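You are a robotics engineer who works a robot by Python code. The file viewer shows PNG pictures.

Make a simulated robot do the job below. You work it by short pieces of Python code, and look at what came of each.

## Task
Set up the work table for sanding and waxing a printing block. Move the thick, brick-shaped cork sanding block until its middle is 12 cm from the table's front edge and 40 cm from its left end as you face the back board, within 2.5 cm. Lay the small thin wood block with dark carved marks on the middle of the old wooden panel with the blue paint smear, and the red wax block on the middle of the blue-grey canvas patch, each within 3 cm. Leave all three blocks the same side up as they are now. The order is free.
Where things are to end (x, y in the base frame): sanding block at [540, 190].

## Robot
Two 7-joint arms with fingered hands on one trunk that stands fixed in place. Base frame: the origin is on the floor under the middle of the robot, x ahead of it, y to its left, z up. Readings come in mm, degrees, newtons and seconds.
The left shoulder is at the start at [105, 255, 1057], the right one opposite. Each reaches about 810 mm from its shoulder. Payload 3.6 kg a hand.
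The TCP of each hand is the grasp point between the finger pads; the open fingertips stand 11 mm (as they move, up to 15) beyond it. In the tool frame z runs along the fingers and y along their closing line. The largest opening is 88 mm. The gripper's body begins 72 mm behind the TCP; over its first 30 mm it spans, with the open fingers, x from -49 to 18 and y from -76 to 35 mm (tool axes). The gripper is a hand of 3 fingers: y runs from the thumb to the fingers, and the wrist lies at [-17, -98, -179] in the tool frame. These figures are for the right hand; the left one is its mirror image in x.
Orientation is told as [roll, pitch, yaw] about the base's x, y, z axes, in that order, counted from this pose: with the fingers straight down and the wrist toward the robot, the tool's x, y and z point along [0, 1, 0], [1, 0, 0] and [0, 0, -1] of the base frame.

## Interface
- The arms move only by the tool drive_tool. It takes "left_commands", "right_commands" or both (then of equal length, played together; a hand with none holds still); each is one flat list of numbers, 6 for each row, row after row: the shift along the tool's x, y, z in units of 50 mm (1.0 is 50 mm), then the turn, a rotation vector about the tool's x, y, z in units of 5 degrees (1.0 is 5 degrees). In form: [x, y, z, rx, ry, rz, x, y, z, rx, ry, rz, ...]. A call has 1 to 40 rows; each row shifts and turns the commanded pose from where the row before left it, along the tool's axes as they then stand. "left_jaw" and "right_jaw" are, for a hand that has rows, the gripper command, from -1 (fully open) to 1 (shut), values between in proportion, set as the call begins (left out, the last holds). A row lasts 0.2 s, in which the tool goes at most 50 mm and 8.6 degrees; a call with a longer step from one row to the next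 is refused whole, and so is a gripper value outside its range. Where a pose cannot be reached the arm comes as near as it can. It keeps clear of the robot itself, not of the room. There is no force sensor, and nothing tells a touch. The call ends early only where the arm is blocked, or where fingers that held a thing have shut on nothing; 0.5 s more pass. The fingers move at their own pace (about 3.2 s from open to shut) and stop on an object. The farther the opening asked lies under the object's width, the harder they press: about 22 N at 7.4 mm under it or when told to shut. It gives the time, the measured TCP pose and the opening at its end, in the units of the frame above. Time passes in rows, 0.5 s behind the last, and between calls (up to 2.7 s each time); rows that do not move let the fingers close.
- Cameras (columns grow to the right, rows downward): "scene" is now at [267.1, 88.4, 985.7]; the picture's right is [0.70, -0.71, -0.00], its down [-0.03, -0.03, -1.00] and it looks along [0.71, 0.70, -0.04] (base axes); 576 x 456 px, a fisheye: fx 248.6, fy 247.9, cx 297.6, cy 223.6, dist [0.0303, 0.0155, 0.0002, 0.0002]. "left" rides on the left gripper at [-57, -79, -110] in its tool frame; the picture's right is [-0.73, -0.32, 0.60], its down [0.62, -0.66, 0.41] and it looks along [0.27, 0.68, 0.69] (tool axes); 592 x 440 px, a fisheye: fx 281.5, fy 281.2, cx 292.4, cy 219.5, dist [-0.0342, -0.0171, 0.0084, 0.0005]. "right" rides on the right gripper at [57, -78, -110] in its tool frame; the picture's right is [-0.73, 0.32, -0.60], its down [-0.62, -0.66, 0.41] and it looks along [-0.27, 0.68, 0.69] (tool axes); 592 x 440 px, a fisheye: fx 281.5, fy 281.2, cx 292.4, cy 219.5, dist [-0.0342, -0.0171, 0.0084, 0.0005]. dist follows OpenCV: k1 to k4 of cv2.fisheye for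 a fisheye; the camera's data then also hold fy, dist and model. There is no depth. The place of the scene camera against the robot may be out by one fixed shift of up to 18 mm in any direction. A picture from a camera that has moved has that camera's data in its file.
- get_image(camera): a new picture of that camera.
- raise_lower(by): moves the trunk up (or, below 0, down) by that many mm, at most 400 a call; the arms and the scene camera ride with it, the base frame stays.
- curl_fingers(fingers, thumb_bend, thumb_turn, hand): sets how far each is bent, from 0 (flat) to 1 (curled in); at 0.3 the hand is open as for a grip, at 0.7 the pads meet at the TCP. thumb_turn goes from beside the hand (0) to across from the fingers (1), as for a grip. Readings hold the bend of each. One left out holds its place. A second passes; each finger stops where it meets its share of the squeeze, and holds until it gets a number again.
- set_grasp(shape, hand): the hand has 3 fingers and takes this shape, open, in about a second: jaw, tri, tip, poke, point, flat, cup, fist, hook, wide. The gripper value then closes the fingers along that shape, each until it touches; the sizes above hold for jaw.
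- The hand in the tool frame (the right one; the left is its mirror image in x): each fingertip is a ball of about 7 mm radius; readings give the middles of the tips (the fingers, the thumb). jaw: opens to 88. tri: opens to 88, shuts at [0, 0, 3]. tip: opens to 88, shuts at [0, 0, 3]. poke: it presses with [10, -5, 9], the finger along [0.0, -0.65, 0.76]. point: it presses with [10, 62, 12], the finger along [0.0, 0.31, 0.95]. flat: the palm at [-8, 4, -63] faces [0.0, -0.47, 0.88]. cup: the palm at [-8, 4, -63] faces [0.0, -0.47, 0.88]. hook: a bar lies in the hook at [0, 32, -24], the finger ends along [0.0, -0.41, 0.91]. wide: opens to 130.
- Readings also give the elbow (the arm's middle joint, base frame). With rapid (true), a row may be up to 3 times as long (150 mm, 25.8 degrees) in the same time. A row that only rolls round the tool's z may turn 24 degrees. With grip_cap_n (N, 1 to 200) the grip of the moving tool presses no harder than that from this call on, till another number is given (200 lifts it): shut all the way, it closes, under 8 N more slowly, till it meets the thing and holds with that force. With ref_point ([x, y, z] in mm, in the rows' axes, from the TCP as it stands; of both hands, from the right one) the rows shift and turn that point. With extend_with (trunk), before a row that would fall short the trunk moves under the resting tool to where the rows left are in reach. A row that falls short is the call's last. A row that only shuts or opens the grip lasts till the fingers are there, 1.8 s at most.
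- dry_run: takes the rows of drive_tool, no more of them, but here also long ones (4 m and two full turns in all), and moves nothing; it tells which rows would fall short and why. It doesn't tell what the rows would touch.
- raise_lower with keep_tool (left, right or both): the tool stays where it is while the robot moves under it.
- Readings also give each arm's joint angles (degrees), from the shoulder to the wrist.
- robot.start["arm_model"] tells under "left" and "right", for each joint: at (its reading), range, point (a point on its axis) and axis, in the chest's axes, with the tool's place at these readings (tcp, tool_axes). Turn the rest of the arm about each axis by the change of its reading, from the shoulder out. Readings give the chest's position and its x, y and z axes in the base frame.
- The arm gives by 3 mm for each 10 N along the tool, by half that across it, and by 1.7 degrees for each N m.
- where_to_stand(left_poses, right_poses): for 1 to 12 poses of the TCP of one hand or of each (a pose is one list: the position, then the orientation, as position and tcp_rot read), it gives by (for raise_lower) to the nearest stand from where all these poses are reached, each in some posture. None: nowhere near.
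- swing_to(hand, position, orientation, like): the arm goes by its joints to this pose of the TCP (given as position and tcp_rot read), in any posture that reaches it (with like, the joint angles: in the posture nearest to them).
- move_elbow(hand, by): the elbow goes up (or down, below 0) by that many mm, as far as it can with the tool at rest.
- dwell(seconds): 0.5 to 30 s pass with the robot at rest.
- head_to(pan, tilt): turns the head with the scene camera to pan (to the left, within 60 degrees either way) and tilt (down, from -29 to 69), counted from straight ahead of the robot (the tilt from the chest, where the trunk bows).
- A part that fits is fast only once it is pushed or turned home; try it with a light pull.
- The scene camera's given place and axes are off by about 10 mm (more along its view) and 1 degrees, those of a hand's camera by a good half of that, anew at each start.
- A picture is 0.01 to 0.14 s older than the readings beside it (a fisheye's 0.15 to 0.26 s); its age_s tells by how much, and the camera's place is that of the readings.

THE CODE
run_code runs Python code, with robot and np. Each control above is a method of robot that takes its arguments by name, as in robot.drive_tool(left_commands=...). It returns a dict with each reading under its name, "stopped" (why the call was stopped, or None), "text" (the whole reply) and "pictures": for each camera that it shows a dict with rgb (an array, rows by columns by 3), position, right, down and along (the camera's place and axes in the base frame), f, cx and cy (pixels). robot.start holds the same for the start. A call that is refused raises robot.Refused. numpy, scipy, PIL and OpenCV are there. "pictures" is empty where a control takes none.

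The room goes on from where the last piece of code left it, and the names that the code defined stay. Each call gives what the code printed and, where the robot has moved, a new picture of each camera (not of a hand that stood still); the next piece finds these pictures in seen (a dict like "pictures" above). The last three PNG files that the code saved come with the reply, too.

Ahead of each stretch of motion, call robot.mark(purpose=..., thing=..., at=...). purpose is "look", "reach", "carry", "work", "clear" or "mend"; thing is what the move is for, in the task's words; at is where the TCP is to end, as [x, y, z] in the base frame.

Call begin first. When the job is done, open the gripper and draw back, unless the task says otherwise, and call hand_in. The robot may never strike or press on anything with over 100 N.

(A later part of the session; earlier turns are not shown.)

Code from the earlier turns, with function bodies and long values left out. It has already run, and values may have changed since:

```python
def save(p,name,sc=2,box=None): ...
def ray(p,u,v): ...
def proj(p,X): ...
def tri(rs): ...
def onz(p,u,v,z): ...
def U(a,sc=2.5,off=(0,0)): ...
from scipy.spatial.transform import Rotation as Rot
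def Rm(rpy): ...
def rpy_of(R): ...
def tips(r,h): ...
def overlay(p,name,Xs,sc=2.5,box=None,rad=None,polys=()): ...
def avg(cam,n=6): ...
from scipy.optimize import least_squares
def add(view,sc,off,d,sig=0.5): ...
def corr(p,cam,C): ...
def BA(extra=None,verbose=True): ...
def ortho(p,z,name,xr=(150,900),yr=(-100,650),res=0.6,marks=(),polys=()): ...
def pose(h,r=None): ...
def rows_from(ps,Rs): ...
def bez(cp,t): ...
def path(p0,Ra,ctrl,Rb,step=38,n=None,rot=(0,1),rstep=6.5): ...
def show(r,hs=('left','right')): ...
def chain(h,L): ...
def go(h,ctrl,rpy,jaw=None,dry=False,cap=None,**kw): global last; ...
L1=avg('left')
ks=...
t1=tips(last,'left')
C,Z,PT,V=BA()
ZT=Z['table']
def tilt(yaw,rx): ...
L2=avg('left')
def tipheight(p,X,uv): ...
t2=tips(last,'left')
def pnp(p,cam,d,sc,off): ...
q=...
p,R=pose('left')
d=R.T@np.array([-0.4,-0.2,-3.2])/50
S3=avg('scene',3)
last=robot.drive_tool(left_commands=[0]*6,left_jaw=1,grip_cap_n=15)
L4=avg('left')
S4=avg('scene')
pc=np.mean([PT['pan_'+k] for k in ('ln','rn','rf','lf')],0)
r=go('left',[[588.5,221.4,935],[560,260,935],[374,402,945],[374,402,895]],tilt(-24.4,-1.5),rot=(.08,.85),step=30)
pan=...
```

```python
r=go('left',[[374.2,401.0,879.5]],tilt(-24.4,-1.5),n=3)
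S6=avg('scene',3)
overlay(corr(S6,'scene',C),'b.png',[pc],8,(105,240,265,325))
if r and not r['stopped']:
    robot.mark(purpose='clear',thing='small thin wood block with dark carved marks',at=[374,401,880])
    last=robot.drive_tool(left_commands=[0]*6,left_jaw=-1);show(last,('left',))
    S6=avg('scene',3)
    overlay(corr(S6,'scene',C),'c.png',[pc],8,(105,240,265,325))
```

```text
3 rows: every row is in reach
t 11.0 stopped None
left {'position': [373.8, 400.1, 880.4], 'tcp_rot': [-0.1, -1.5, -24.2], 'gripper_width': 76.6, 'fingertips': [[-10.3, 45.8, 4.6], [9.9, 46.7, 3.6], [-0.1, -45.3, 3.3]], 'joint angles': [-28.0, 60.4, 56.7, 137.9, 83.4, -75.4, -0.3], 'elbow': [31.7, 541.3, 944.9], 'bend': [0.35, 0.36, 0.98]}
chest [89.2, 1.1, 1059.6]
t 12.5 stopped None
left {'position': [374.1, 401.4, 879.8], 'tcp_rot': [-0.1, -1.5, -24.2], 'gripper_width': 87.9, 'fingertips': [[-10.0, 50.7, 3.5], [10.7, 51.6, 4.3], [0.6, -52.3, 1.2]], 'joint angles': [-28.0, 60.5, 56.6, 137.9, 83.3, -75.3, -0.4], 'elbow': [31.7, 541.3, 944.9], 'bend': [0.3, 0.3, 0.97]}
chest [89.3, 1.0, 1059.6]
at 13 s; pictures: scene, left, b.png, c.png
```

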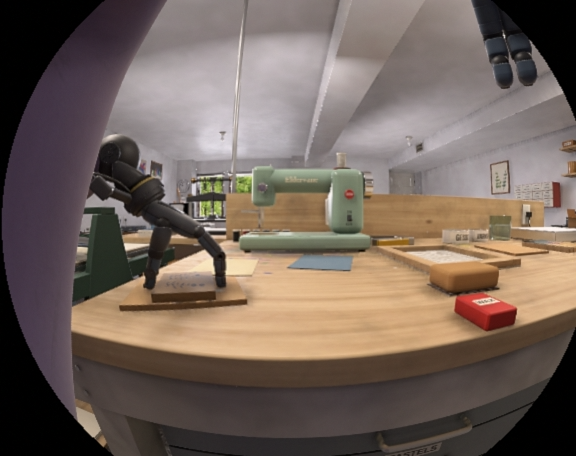

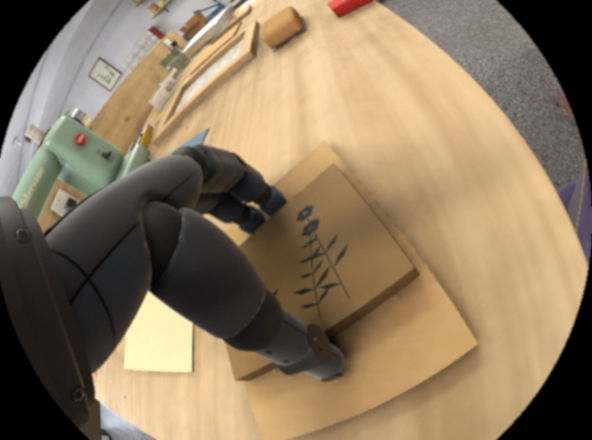

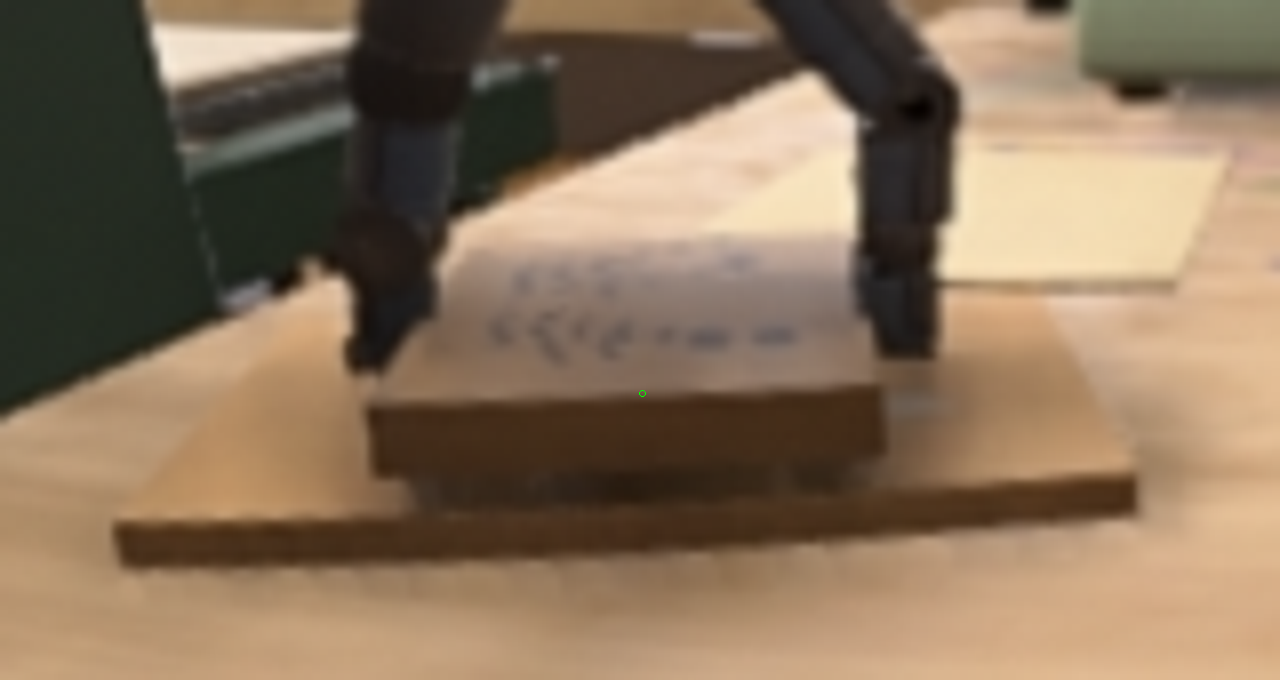

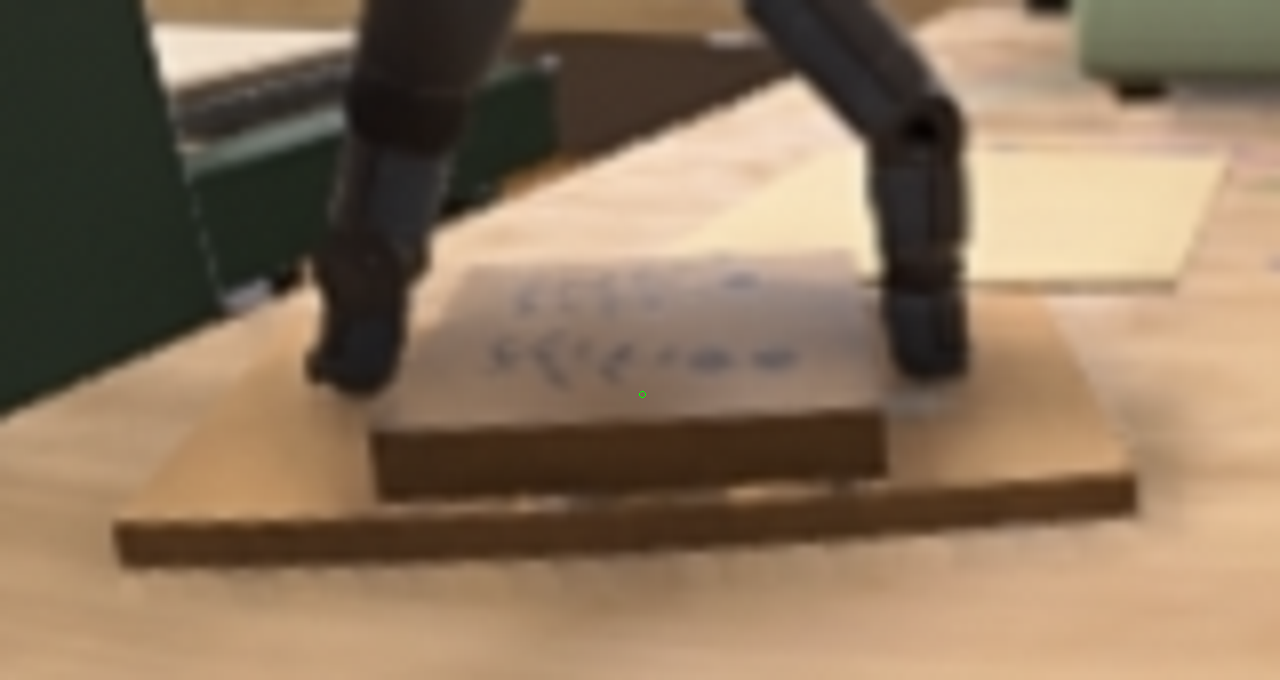

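```python
robot.mark(purpose='clear',thing='small thin wood block with dark carved marks',at=[400,395,970])
r=go('left',[[374.1,401.2,930],[374.1,401.2,955],[400,395,970]],[0,0,-30],rot=(.4,1),step=28)
sc_=(PT['sand_lf']+PT['sand_rn'])/2;dv=PT['sand_rn']-PT['sand_ln'];print(sc_,np.degrees(np.arctan2(dv[1],dv[0])),np.linalg.norm(dv),np.linalg.norm(PT['sand_lf']-PT['sand_ln']))
if r and not r['stopped']:
    robot.mark(purpose='reach',thing='cork sanding block',at=[668,105,883])
    r=go('right',[[580,80,1070],[668,105,1010],[668,105,932]],[0,0,45],rot=(0,.85),step=44)
```

```text
5 rows: every row is in reach
t 13.9 stopped None
left {'position': [401.6, 395.0, 970.5], 'tcp_rot': [0.3, 0.6, -30.3], 'gripper_width': 87.9, 'fingertips': [[-10.0, 50.7, 3.5], [10.7, 51.6, 4.3], [0.6, -52.3, 1.2]], 'joint angles': [-20.4, 77.5, 61.6, 129.2, 98.3, -81.4, 1.3], 'elbow': [94.6, 561.2, 1011.1], 'bend': [0.3, 0.3, 0.97]}
chest [89.5, 1.1, 1059.5]
[668.1 105.1 863.5] -44.93448681972649 100.24855530306544 64.78133895641713
11 rows: every row is in reach
t 17.1 stopped None
right {'position': [666.2, 103.7, 935.0], 'tcp_rot': [0.0, 0.1, 44.8], 'gripper_width': 87.7, 'fingertips': [[10.2, 51.0, 2.4], [-9.4, 51.8, 2.5], [0.3, -51.6, 1.1]], 'joint angles': [108.5, -6.4, -87.2, 46.7, -93.5, 58.7, -170.0], 'elbow': [409.8, -190.8, 1092.0], 'bend': [0.3, 0.3, 0.97]}
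chest [90.1, 1.8, 1059.6]
at 17 s; pictures: scene, right, left
```

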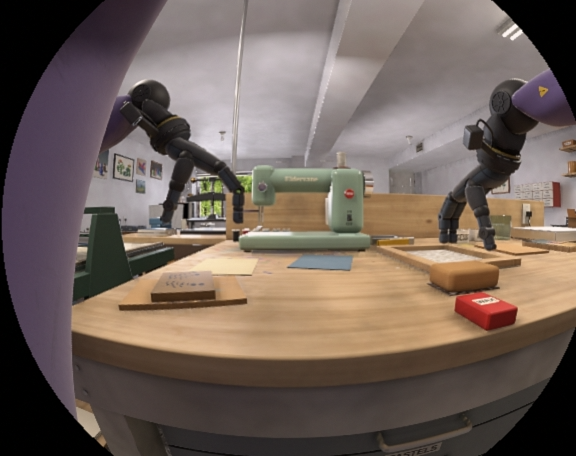

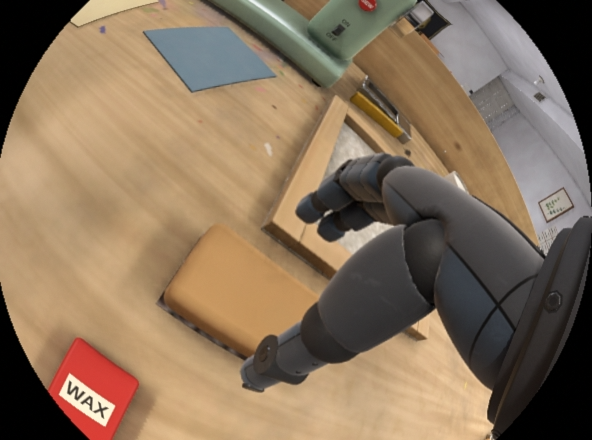

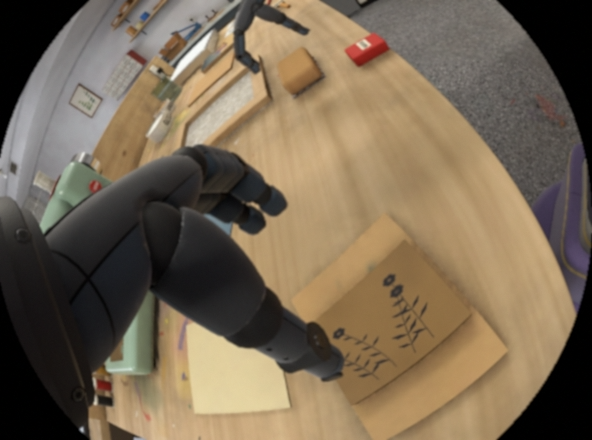

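```python
R7=avg('right');S7=avg('scene');L7=avg('left')
sand=[PT['sand_lf'],PT['sand_ln'],PT['sand_rn'],PT['sand_rn']+PT['sand_lf']-PT['sand_ln']]
top=[a+[0,0,36] for a in sand]
tr7=tips(last,'right')
k2=['can_ln','can_rn','can_rf','can_lf','white','frame_ln','frame_lf','lab1','lab2','lab3','lab4','purple']
overlay(corr(R7,'right',C),'a.png',[PT[k] for k in k2]+list(tr7),2.5,polys=[sand,top])
overlay(corr(S7,'scene',C),'b.png',list(tr7),8,(400,200,540,340),polys=[sand,top])
overlay(corr(L7,'left',C),'c.png',list(tr7),7,(220,0,400,120),polys=[sand,top])
for yw in (45,35):
    print(robot.dry_run(right_commands=chain('right',[[668,105,883,0,0,45],[668,105,915,0,0,45],[542,191,915,0,0,yw],[542,191,883,0,0,yw],[542,191,960,0,0,yw],[480,-220,1030,0,0,15]]))['text'])
```

```text
every row is in reach
right fingertips at the last pose, as now bent (base frame): [[527.0, -198.0, 1025.0], [533.0, -217.0, 1025.0], [431.0, -235.0, 1026.0]]
every row is in reach
right fingertips at the last pose, as now bent (base frame): [[527.0, -198.0, 1025.0], [533.0, -217.0, 1025.0], [431.0, -235.0, 1026.0]]
at 17 s; pictures: scene, a.png, b.png, c.png
```

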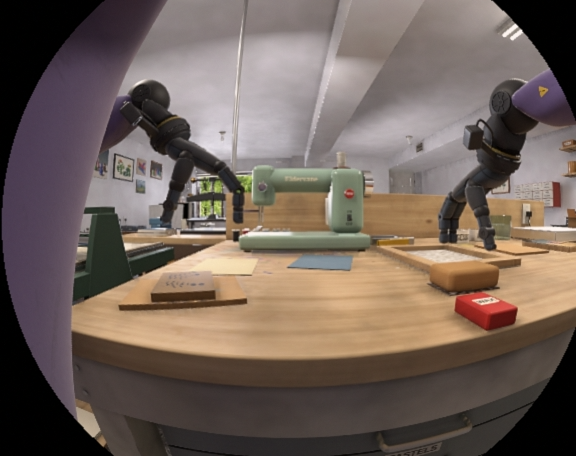

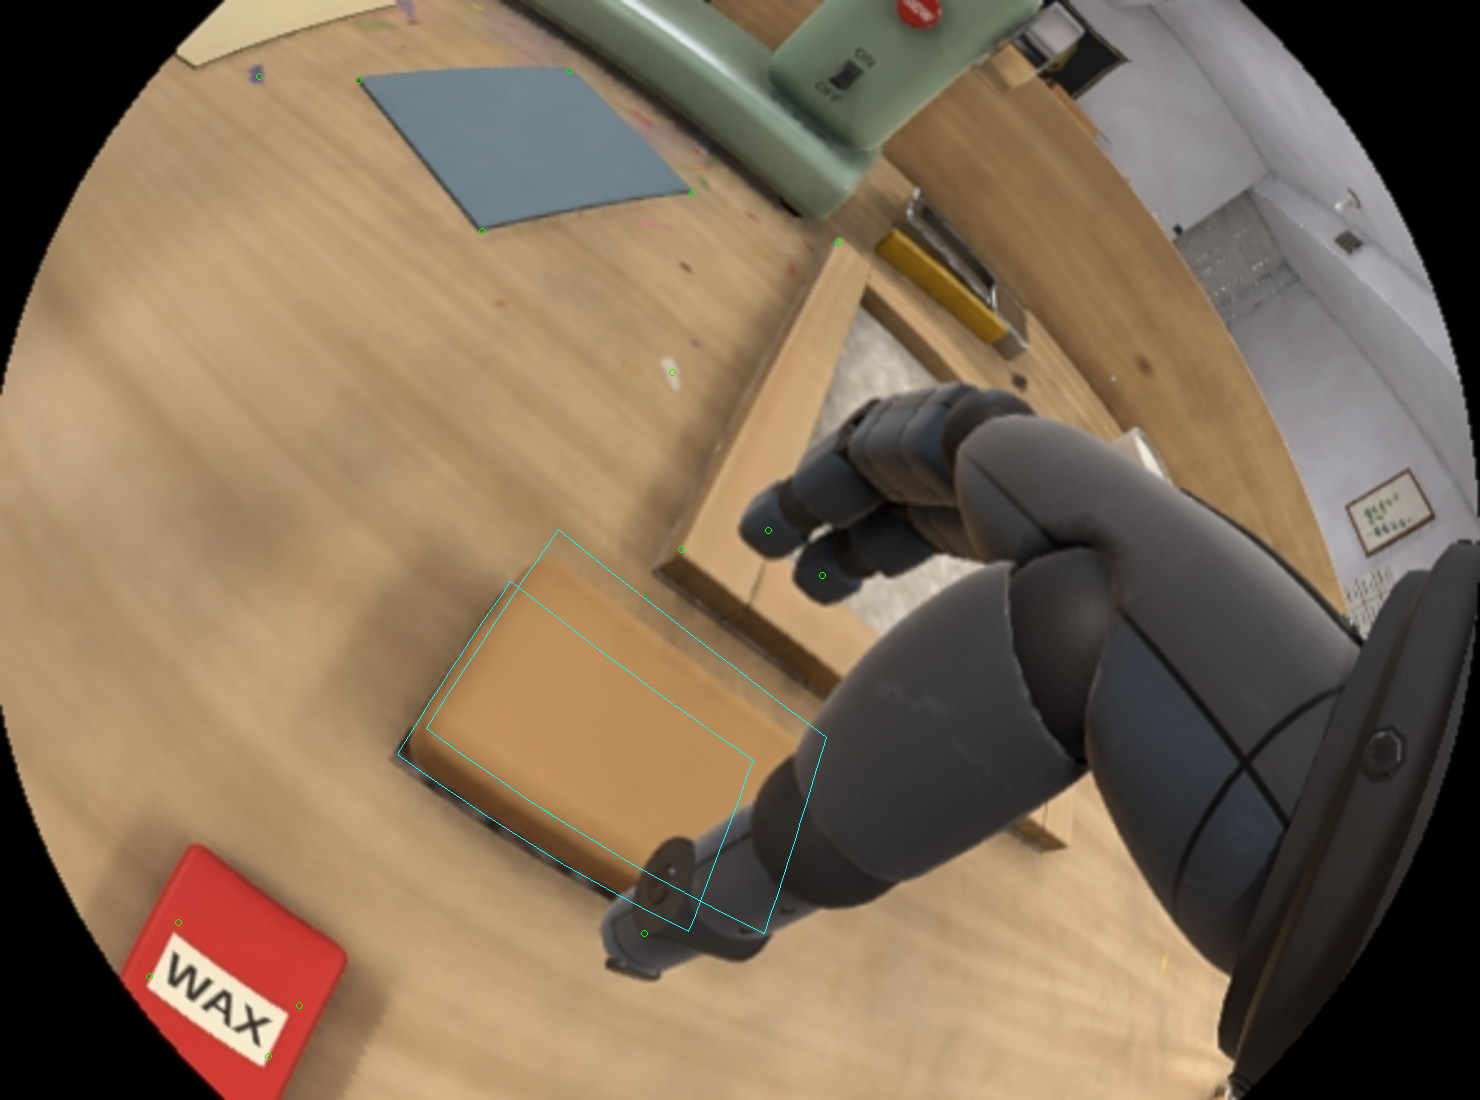

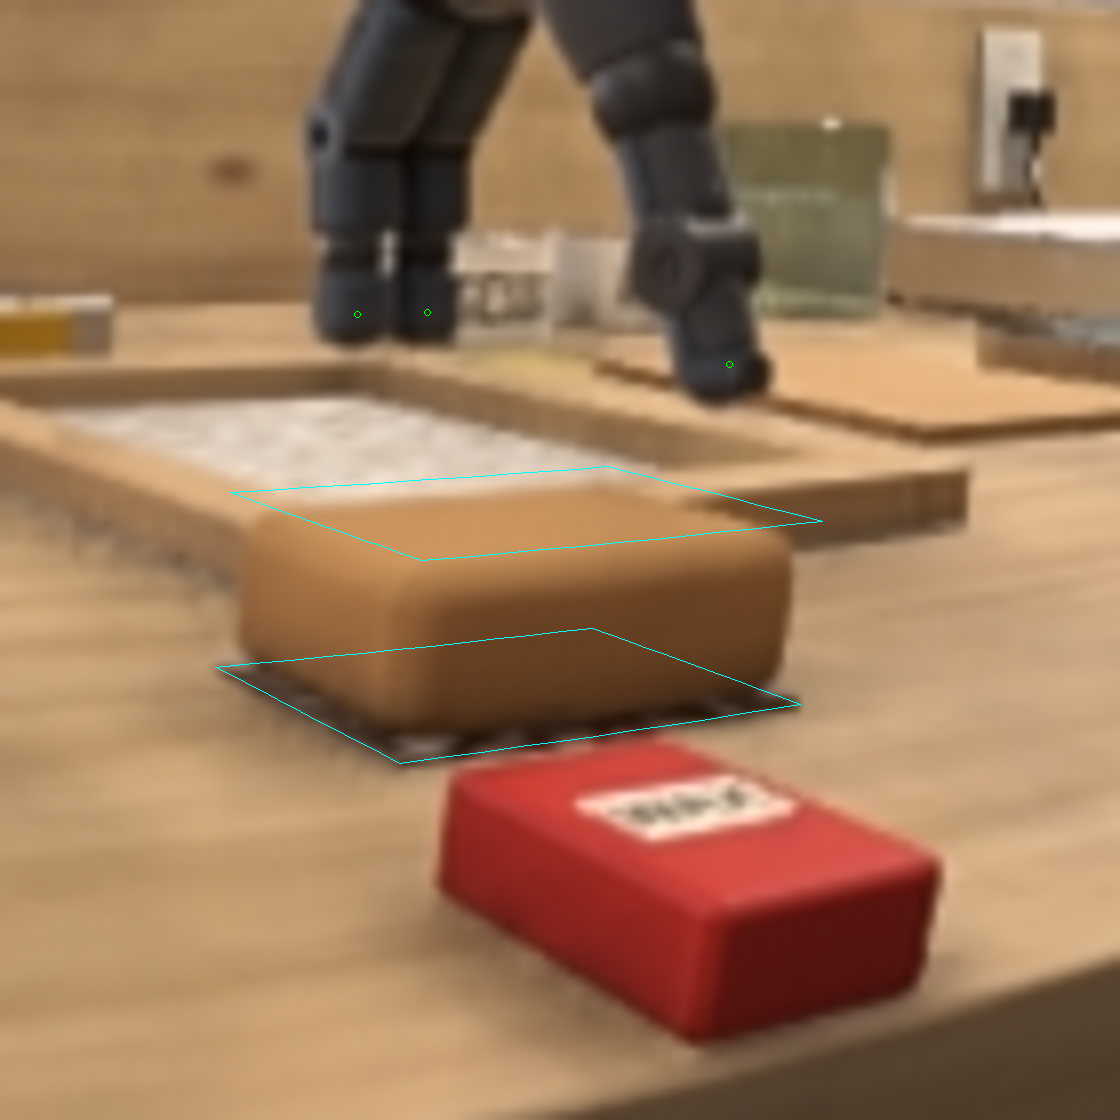

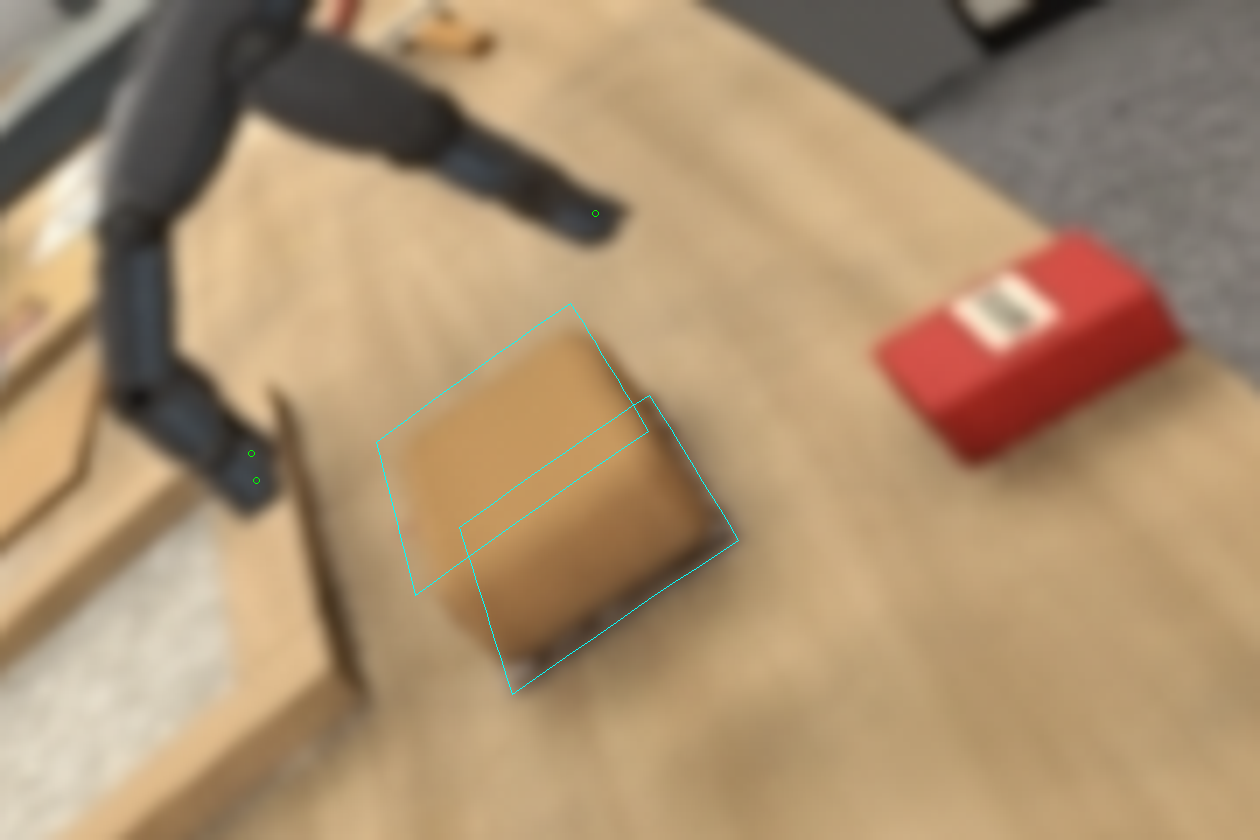

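```python
r=go('right',[[666.4,103.8,887]],[0,0,44.8],n=5)
if r and not r['stopped']:
    last=robot.drive_tool(right_commands=[0]*6,right_jaw=1,grip_cap_n=15);show(last,('right',))
```

```text
5 rows: every row is in reach
t 18.6 stopped None
right {'position': [666.3, 103.3, 885.7], 'tcp_rot': [0.1, 0.2, 44.7], 'gripper_width': 87.7, 'fingertips': [[10.2, 51.0, 2.4], [-9.4, 51.8, 2.5], [0.3, -51.6, 1.1]], 'joint angles': [104.2, -5.7, -89.6, 48.5, -96.1, 54.5, -168.4], 'elbow': [413.8, -193.2, 1065.6], 'bend': [0.3, 0.3, 0.97]}
chest [90.1, 1.9, 1059.6]
t 20.3 stopped None
right {'position': [666.5, 102.9, 886.0], 'tcp_rot': [0.1, 0.2, 44.7], 'gripper_width': 62.0, 'fingertips': [[9.6, 37.4, 4.3], [-9.0, 36.9, 3.4], [-0.2, -38.3, 2.8]], 'joint angles': [104.2, -5.6, -89.6, 48.4, -96.1, 54.5, -168.5], 'elbow': [413.8, -193.2, 1065.6], 'bend': [0.43, 0.41, 0.99]}
chest [90.0, 1.8, 1059.6]
at 20 s; pictures: scene, right
```

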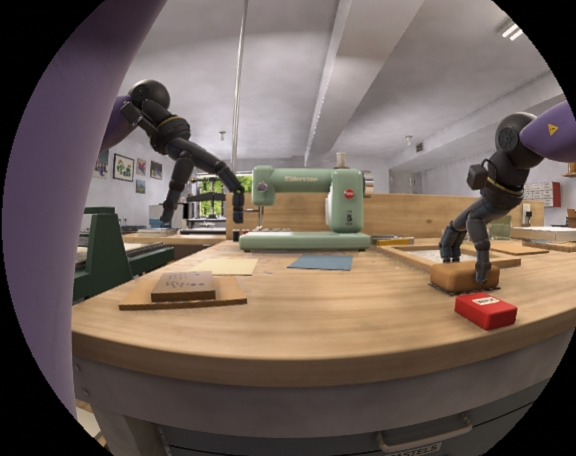

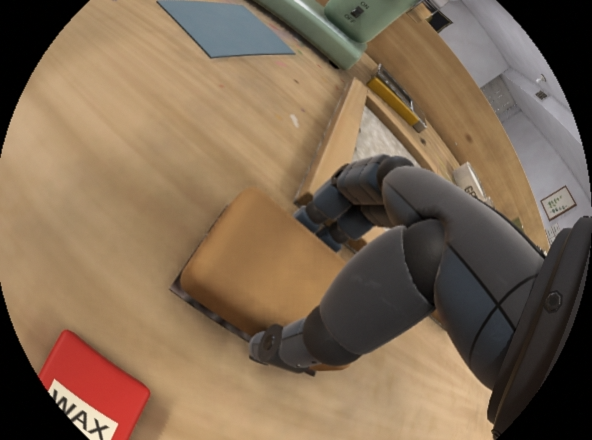

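```python
robot.mark(purpose='carry',thing='cork sanding block',at=[542,190,886])
r=go('right',[[666.5,102.9,940],[610,150,940],[542,189.5,935],[542,189.5,925],[542,189.5,885.6]],[0.1,0.2,44.7],step=22)
```

```text
13 rows: every row is in reach
t 23.3 stopped None
right {'position': [541.6, 190.4, 886.0], 'tcp_rot': [0.1, 0.1, 44.7], 'gripper_width': 61.9, 'fingertips': [[9.6, 37.4, 4.3], [-9.0, 36.9, 3.4], [-0.2, -38.3, 2.8]], 'joint angles': [106.3, -9.9, -92.4, 71.2, -110.3, 59.2, -136.5], 'elbow': [407.9, -172.9, 1074.4], 'bend': [0.43, 0.41, 0.99]}
chest [89.7, 1.4, 1060.2]
at 23 s; pictures: scene, right
```

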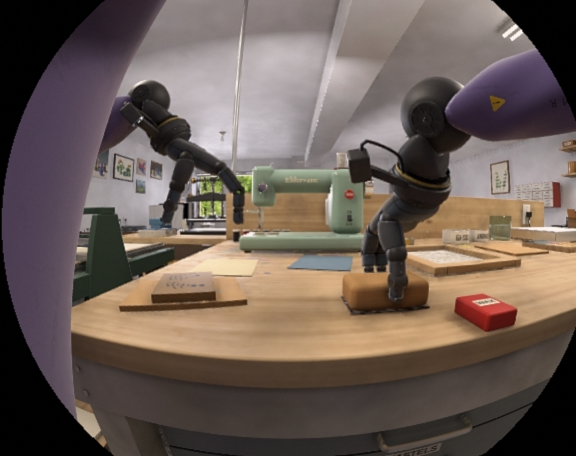

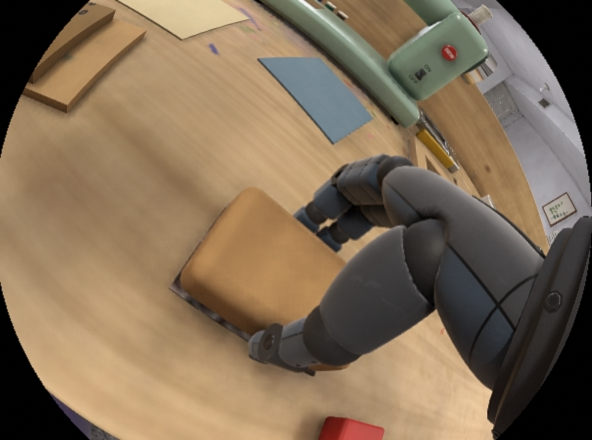

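```python
wx=np.mean([[onz(V['r0'],*U(a,7,(90,95)),Z['lab']) for a in [(778,780),(967,778),(1034,1058),(832,1080)]],[onz(V['s0'],*U(a,7,(325,235)),Z['lab']) for a in [(920,432),(1105,402),(1349,514),(1150,565)]]],0)
print(wx,wx.mean(0),np.mean([PT['lab%d'%i] for i in (1,2,3,4)],0))
robot.mark(purpose='clear',thing='cork sanding block',at=[490,-220,1000])
last=robot.drive_tool(right_commands=[0]*6,right_jaw=-1);show(last,('right',))
r=None
if last['right_gripper_width']>80:
    r=go('right',[[541.6,190.4,990],[541.6,190.4,1010],[535,60,1005],[490,-220,1000]],[0,0,15],rot=(.2,1),step=44)
if r and not r['stopped']:
    robot.mark(purpose='reach',thing='red wax block',at=[546,67,878])
    r=go('left',[[490,250,1000],[545,67,1000],[545.5,67,920]],[0,0,-46],jaw=-0.55,rot=(0,.8),step=44)
```

```text
[[550.8 101.9 883.2]
 [581.3  72.6 883.2]
 [538.   31.4 883.2]
 [506.4  61.2 883.2]] [544.1  66.8 883.2] [546.7  66.6 883.2]
t 24.9 stopped None
right {'position': [543.1, 189.3, 884.4], 'tcp_rot': [0.1, 0.2, 44.7], 'gripper_width': 82.5, 'fingertips': [[9.8, 50.6, 4.1], [-10.2, 51.4, 4.5], [0.0, -51.9, 1.8]], 'joint angles': [106.3, -9.8, -92.5, 71.4, -110.3, 59.1, -136.5], 'elbow': [406.1, -172.3, 1074.1], 'bend': [0.3, 0.35, 0.97]}
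chest [90.0, 1.6, 1060.1]
16 rows: every row is in reach
t 29.1 stopped None
right {'position': [490.2, -220.8, 999.8], 'tcp_rot': [0.2, -0.5, 15.0], 'gripper_width': 82.5, 'fingertips': [[9.8, 50.6, 4.1], [-10.2, 51.4, 4.5], [0.0, -51.9, 1.8]], 'joint angles': [121.7, 61.9, -85.2, 128.3, -99.5, 78.1, -125.9], 'elbow': [270.3, -516.7, 1118.0], 'bend': [0.3, 0.35, 0.97]}
chest [88.3, -0.1, 1060.7]
12 rows: every row is in reach
t 32.7 stopped None
left {'position': [544.5, 67.6, 922.6], 'tcp_rot': [-0.2, -0.4, -45.8], 'gripper_width': 67.2, 'fingertips': [[-9.6, 40.7, 4.3], [10.3, 41.3, 3.9], [0.5, -41.7, 2.6]], 'joint angles': [-52.3, 146.3, 67.8, 109.2, 86.4, -43.1, 34.7], 'elbow': [361.8, 405.7, 1159.7], 'bend': [0.39, 0.4, 0.99]}
chest [89.8, -0.0, 1059.8]
at 33 s; pictures: scene, right, left
```

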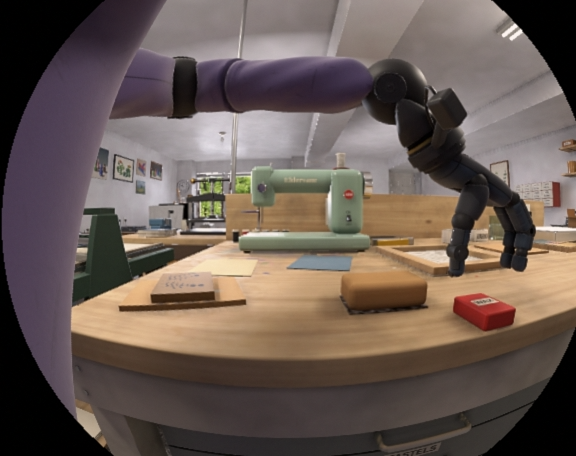

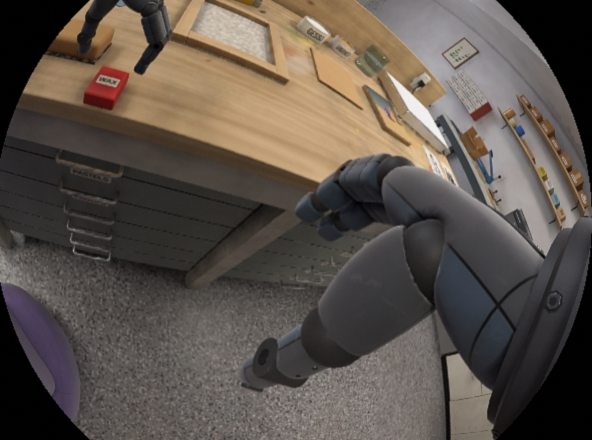

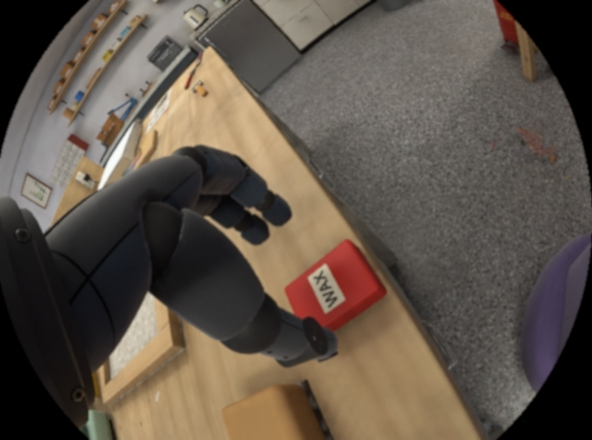

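```python
L8=avg('left');S8=avg('scene');R8=avg('right')
t8=tips(last,'left');wb=[a-[0,0,20.4] for a in wx]
overlay(corr(L8,'left',C),'a.png',list(t8),5,(220,170,420,400),polys=[wx,wb])
overlay(corr(S8,'scene',C),'b.png',list(t8),8,(420,220,550,340),polys=[wx,wb])
overlay(corr(R8,'right',C),'c.png',list(t8),8,(50,0,190,120),polys=[wx,wb])
cc=np.mean([PT['can_'+k] for k in ('ln','rn','rf','lf')],0);print(cc)
for yw in (-60,-46,-20):
    print(robot.dry_run(left_commands=chain('left',[[545,67,878,0,0,-46],[545,67,945,0,0,-46],[703,414,945,0,0,yw],[703,414,879,0,0,yw],[703,414,960,0,0,yw],[520,430,1050,0,0,-25]]))['text'])
```

```text
[703.4 413.5 864.5]
left hand would fall short: row 3, 4, 5 (row 3: joint 1, 2 at its end (1 is at the shoulder); short by 25.0 mm and 1.0 degrees; another posture of the arm reaches the last pose; with extend_with the robot looks for a place from which the rows are in reach)
left fingertips at the last pose, as now bent (base frame): [[553.0, 404.0, 1046.0], [562.0, 422.0, 1046.0], [482.0, 448.0, 1048.0]]
every row is in reach
left fingertips at the last pose, as now bent (base frame): [[553.0, 404.0, 1046.0], [562.0, 422.0, 1046.0], [482.0, 448.0, 1048.0]]
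every row is in reach
left fingertips at the last pose, as now bent (base frame): [[553.0, 404.0, 1046.0], [562.0, 422.0, 1046.0], [482.0, 448.0, 1048.0]]
at 33 s; pictures: scene, a.png, b.png, c.png
```

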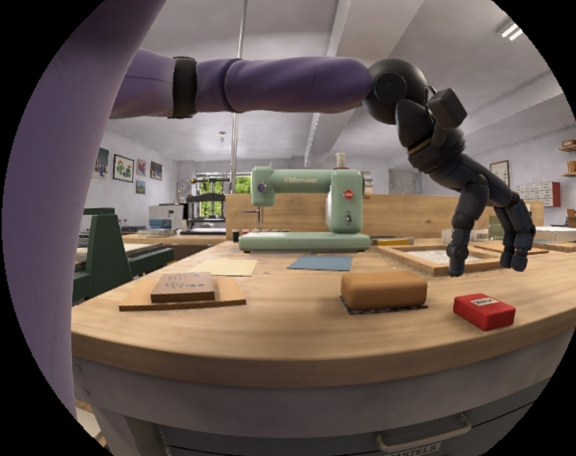

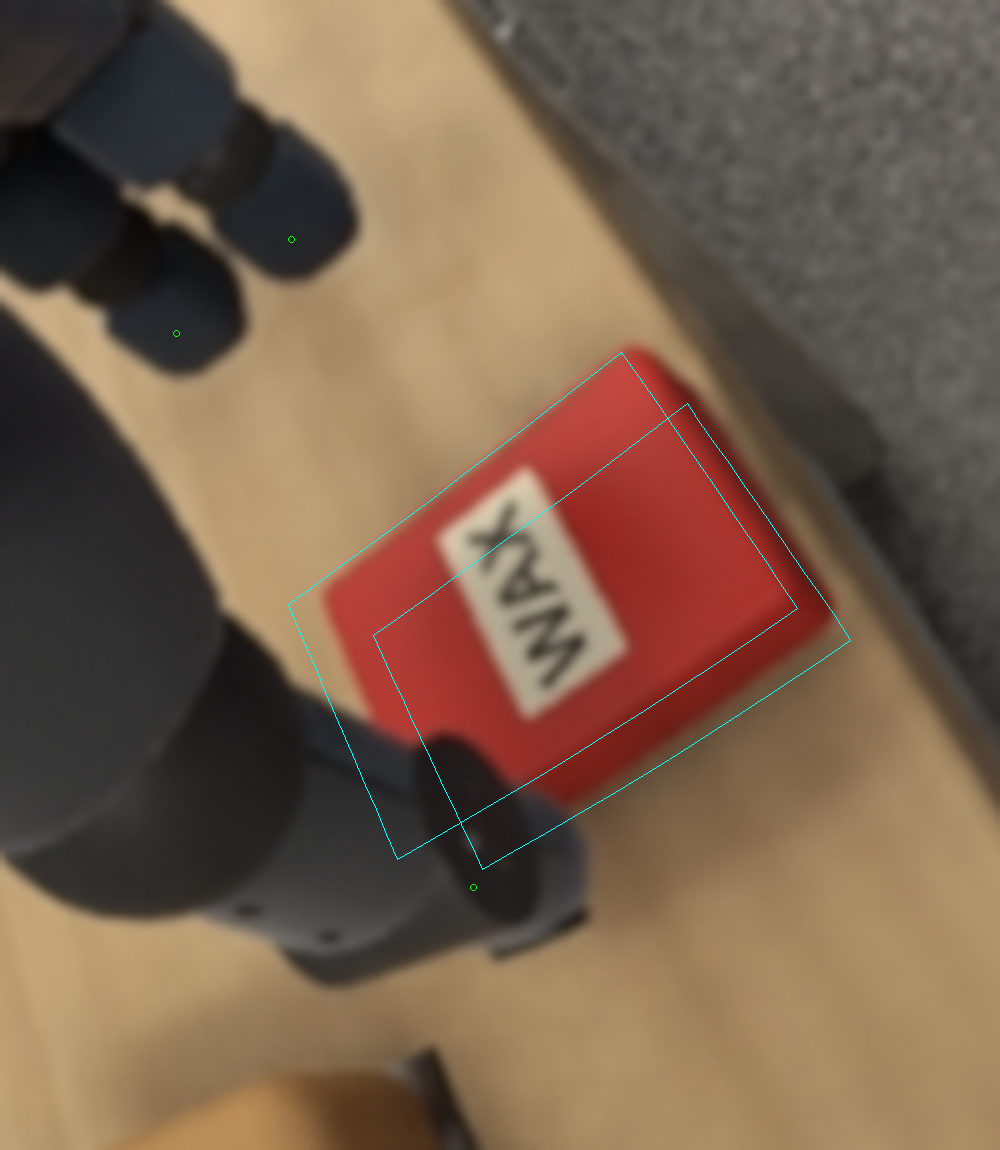

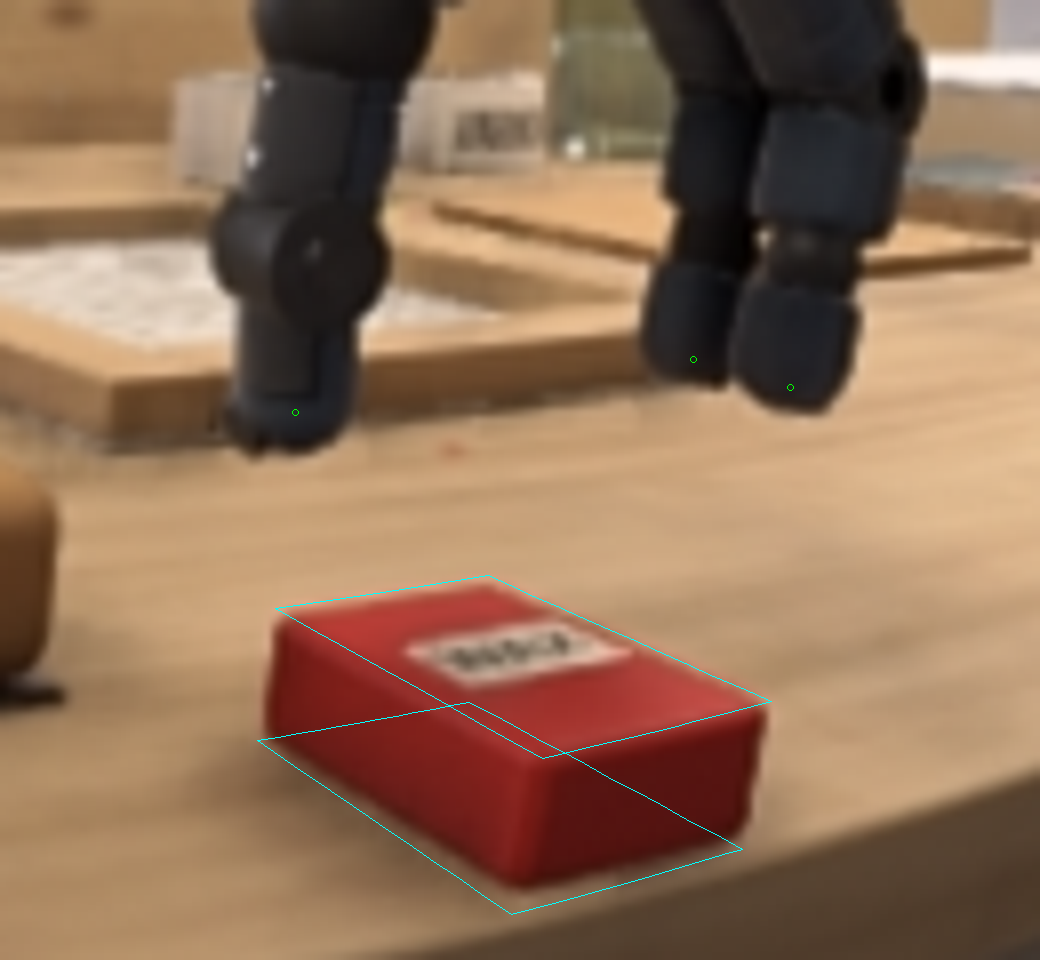

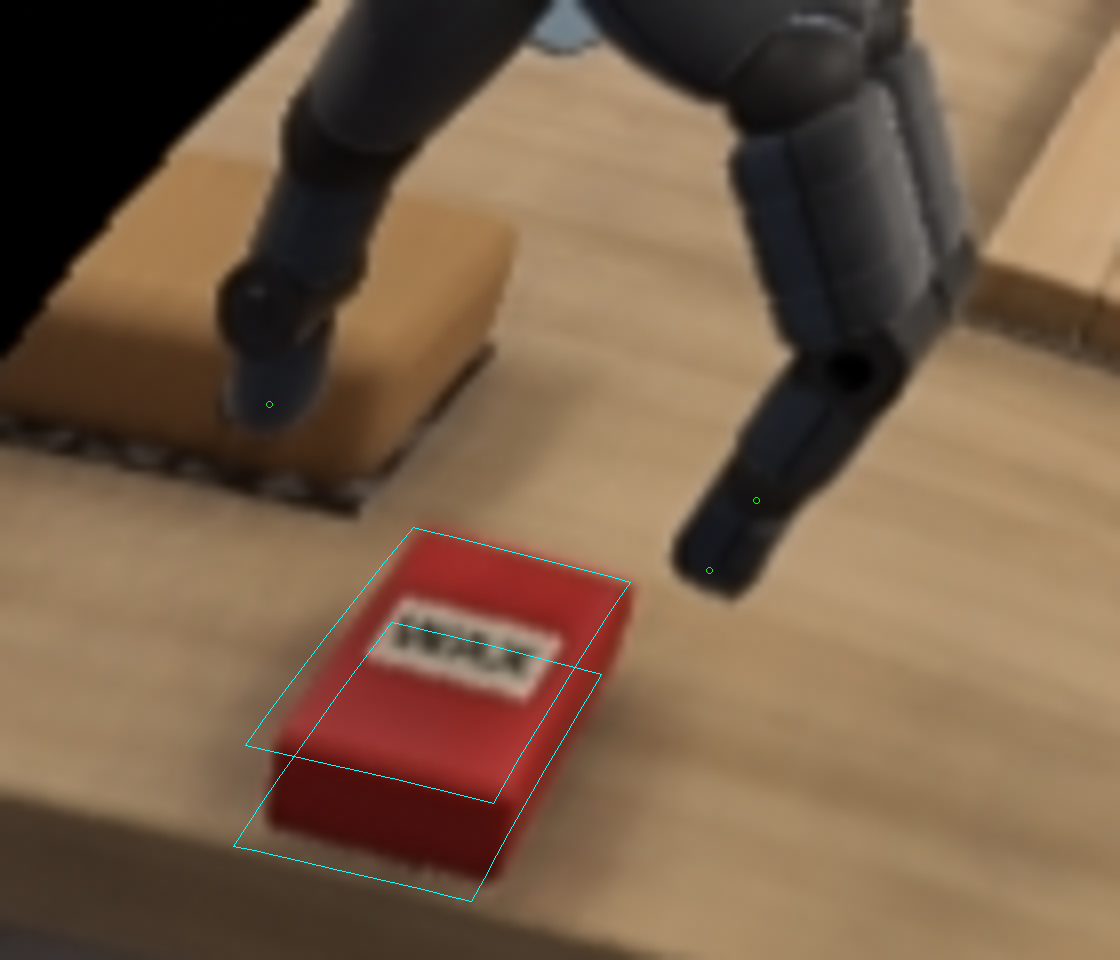

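```python
r=go('left',[[544.8,66.2,877.2]],[0,-0.4,-46],n=5)
if r and not r['stopped']:
    last=robot.drive_tool(left_commands=[0]*6,left_jaw=1,grip_cap_n=12);show(last,('left',))
```

```text
5 rows: every row is in reach
t 34.2 stopped None
left {'position': [544.2, 64.5, 876.2], 'tcp_rot': [-0.1, -0.2, -46.1], 'gripper_width': 67.2, 'fingertips': [[-9.6, 40.7, 4.3], [10.3, 41.3, 3.9], [0.5, -41.7, 2.6]], 'joint angles': [-59.1, 146.5, 67.7, 109.7, 77.1, -41.8, 38.8], 'elbow': [370.8, 405.3, 1131.7], 'bend': [0.39, 0.4, 0.99]}
chest [90.4, 0.2, 1060.2]
t 36.1 stopped None
left {'position': [544.2, 64.4, 876.2], 'tcp_rot': [-0.1, -0.2, -46.1], 'gripper_width': 37.9, 'fingertips': [[-10.0, 26.2, 4.3], [10.0, 25.5, 4.3], [0.0, -28.8, 2.8]], 'joint angles': [-59.1, 146.5, 67.7, 109.7, 77.1, -41.8, 38.8], 'elbow': [371.6, 399.7, 1132.4], 'bend': [0.53, 0.52, 1.0]}
chest [90.4, 0.2, 1060.2]
at 36 s; pictures: scene, left
```

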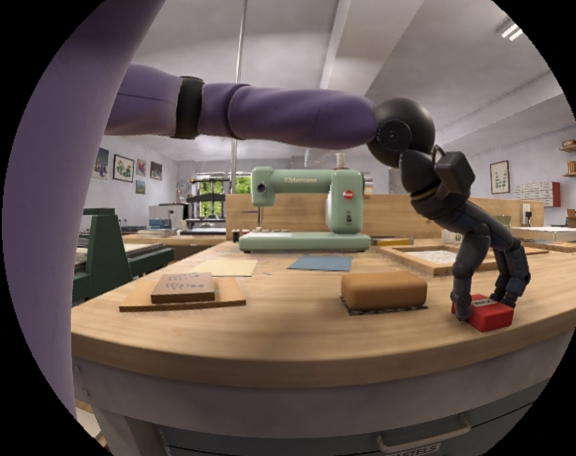

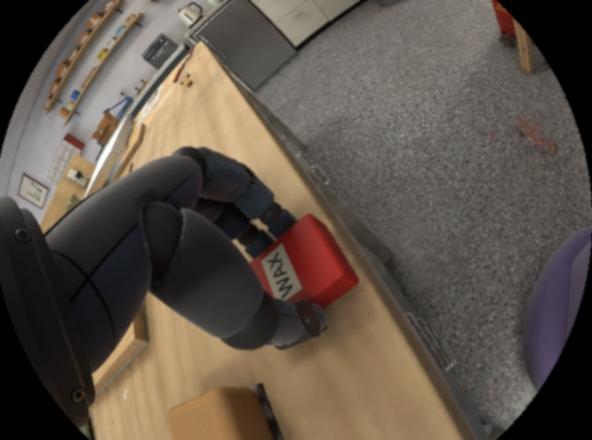

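```python
ctrl=[[544.2,64.4,990],[560,70,985],[703,413,945],[703,413,950],[703,413,877.6]]
ps,Rs=path(*pose('left'),ctrl,Rm([-0.1,-0.2,-30]),n=120)
loc=np.array([[x,y,14] for x in (-31,0,31) for y in (-38,0,38)])
e_=np.array([.707,-.707,0]);n_=np.array([.707,.707,0]);dm=1e9
for p,R in zip(ps,Rs):
    W=p+loc@R.T-[543,191,879.5]
    dd=np.maximum(np.abs(np.stack([W@e_,W@n_,W[:,2]],-1))-[51,33,17],0);dm=min(dm,np.linalg.norm(dd,axis=1).min())
print('clearance to sanding block',dm,'top z',max(p[2] for p in ps))
if dm>15:
    robot.mark(purpose='carry',thing='red wax block',at=[703,413,878])
    r=go('left',ctrl,[-0.1,-0.2,-30],rot=(.1,.85),step=32)
```

```text
clearance to sanding block 22.80569899471207 top z 964.8956679813248
21 rows: every row is in reach
t 40.6 stopped None
left {'position': [703.8, 415.4, 878.3], 'tcp_rot': [0.0, -0.3, -30.1], 'gripper_width': 37.1, 'fingertips': [[-10.1, 25.1, 4.1], [10.0, 25.5, 4.3], [0.0, -28.8, 2.8]], 'joint angles': [-63.6, 133.7, 60.3, 52.4, 132.0, -48.6, -38.1], 'elbow': [335.4, 461.1, 1097.8], 'bend': [0.53, 0.52, 1.0]}
chest [90.5, 0.6, 1059.7]
at 41 s; pictures: scene, left
```

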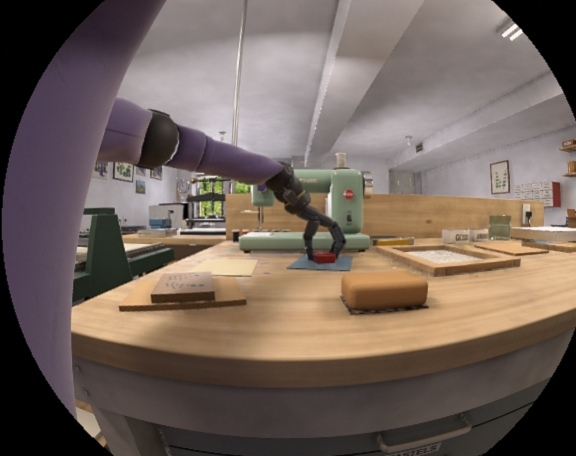

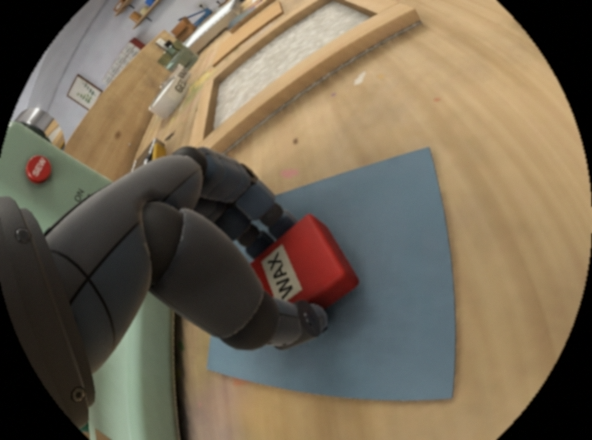

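```python
robot.mark(purpose='clear',thing='red wax block',at=[530,450,1060])
last=robot.drive_tool(left_commands=[0]*6,left_jaw=-0.5);show(last,('left',))
if last['left_gripper_width']>55:
    r=go('left',[[703.8,415.4,970],[670,422,1020],[530,450,1060]],[0,0,-10],jaw=-1,rot=(.2,1),step=42)
```

```text
t 42.5 stopped None
left {'position': [703.4, 413.4, 877.9], 'tcp_rot': [0.0, -0.3, -30.1], 'gripper_width': 67.6, 'fingertips': [[-10.1, 40.3, 3.9], [10.2, 40.2, 3.8], [-0.3, -41.2, 2.8]], 'joint angles': [-63.4, 133.5, 60.2, 53.2, 131.6, -48.2, -37.5], 'elbow': [334.6, 462.8, 1100.6], 'bend': [0.4, 0.39, 0.99]}
chest [90.8, -0.4, 1059.9]
9 rows: every row is in reach
t 44.7 stopped None
left {'position': [528.2, 451.3, 1059.4], 'tcp_rot': [-0.2, -0.2, -10.0], 'gripper_width': 82.6, 'fingertips': [[-10.1, 50.9, 3.7], [10.5, 50.6, 4.4], [0.0, -52.0, 0.2]], 'joint angles': [-10.3, 105.9, 44.5, 97.6, 102.0, -70.8, 9.6], 'elbow': [165.8, 551.8, 1144.3], 'bend': [0.3, 0.34, 0.98]}
chest [88.9, 0.6, 1060.6]
at 45 s; pictures: scene, left
```

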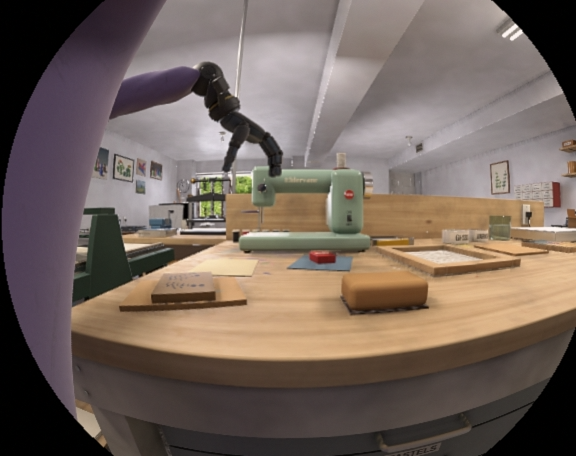

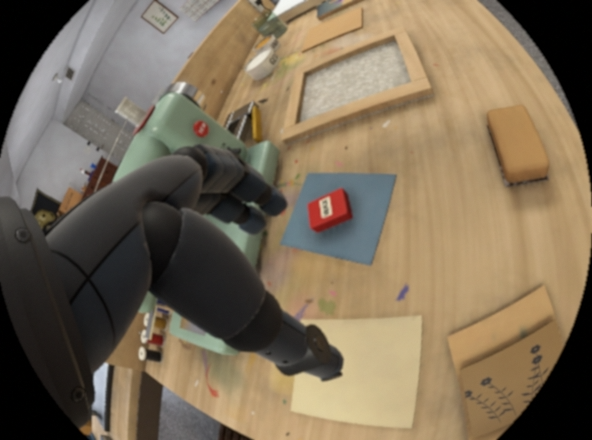

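```python
L9=corr(avg('left'),'left',C);S9=corr(avg('scene'),'scene',C)
def rect(c,l,w,a,z):
    e=np.array([np.cos(np.radians(a)),np.sin(np.radians(a)),0]);n=np.array([-e[1],e[0],0]);c=np.array([c[0],c[1],z])
    return [c+i*l/2*e+j*w/2*n for i,j in ((1,1),(1,-1),(-1,-1),(-1,1))]
can=[PT['can_'+k] for k in ('ln','rn','rf','lf')]
pl=[can,pan,rect(cc,60,41,60,884),rect(pc,109,79,65.6,880.8),rect((540,190),100,65,-45,863.5)]
overlay(L9,'a.png',[PT[k] for k in ('frame_ln','frame_lf','frame_rn','yel_rn','yel_rf','yel_ln','logo')],3.2,(180,0,592,440),polys=pl)
overlay(S9,'b.png',[],4.5,(110,225,450,335),polys=pl)
ortho(L9,ZT,'c.png',xr=(300,850),yr=(0,550),res=.55,marks=[(540,190),cc,pc],polys=[pl[-1]])
```

```text
at 45 s; pictures: a.png, b.png, c.png
```

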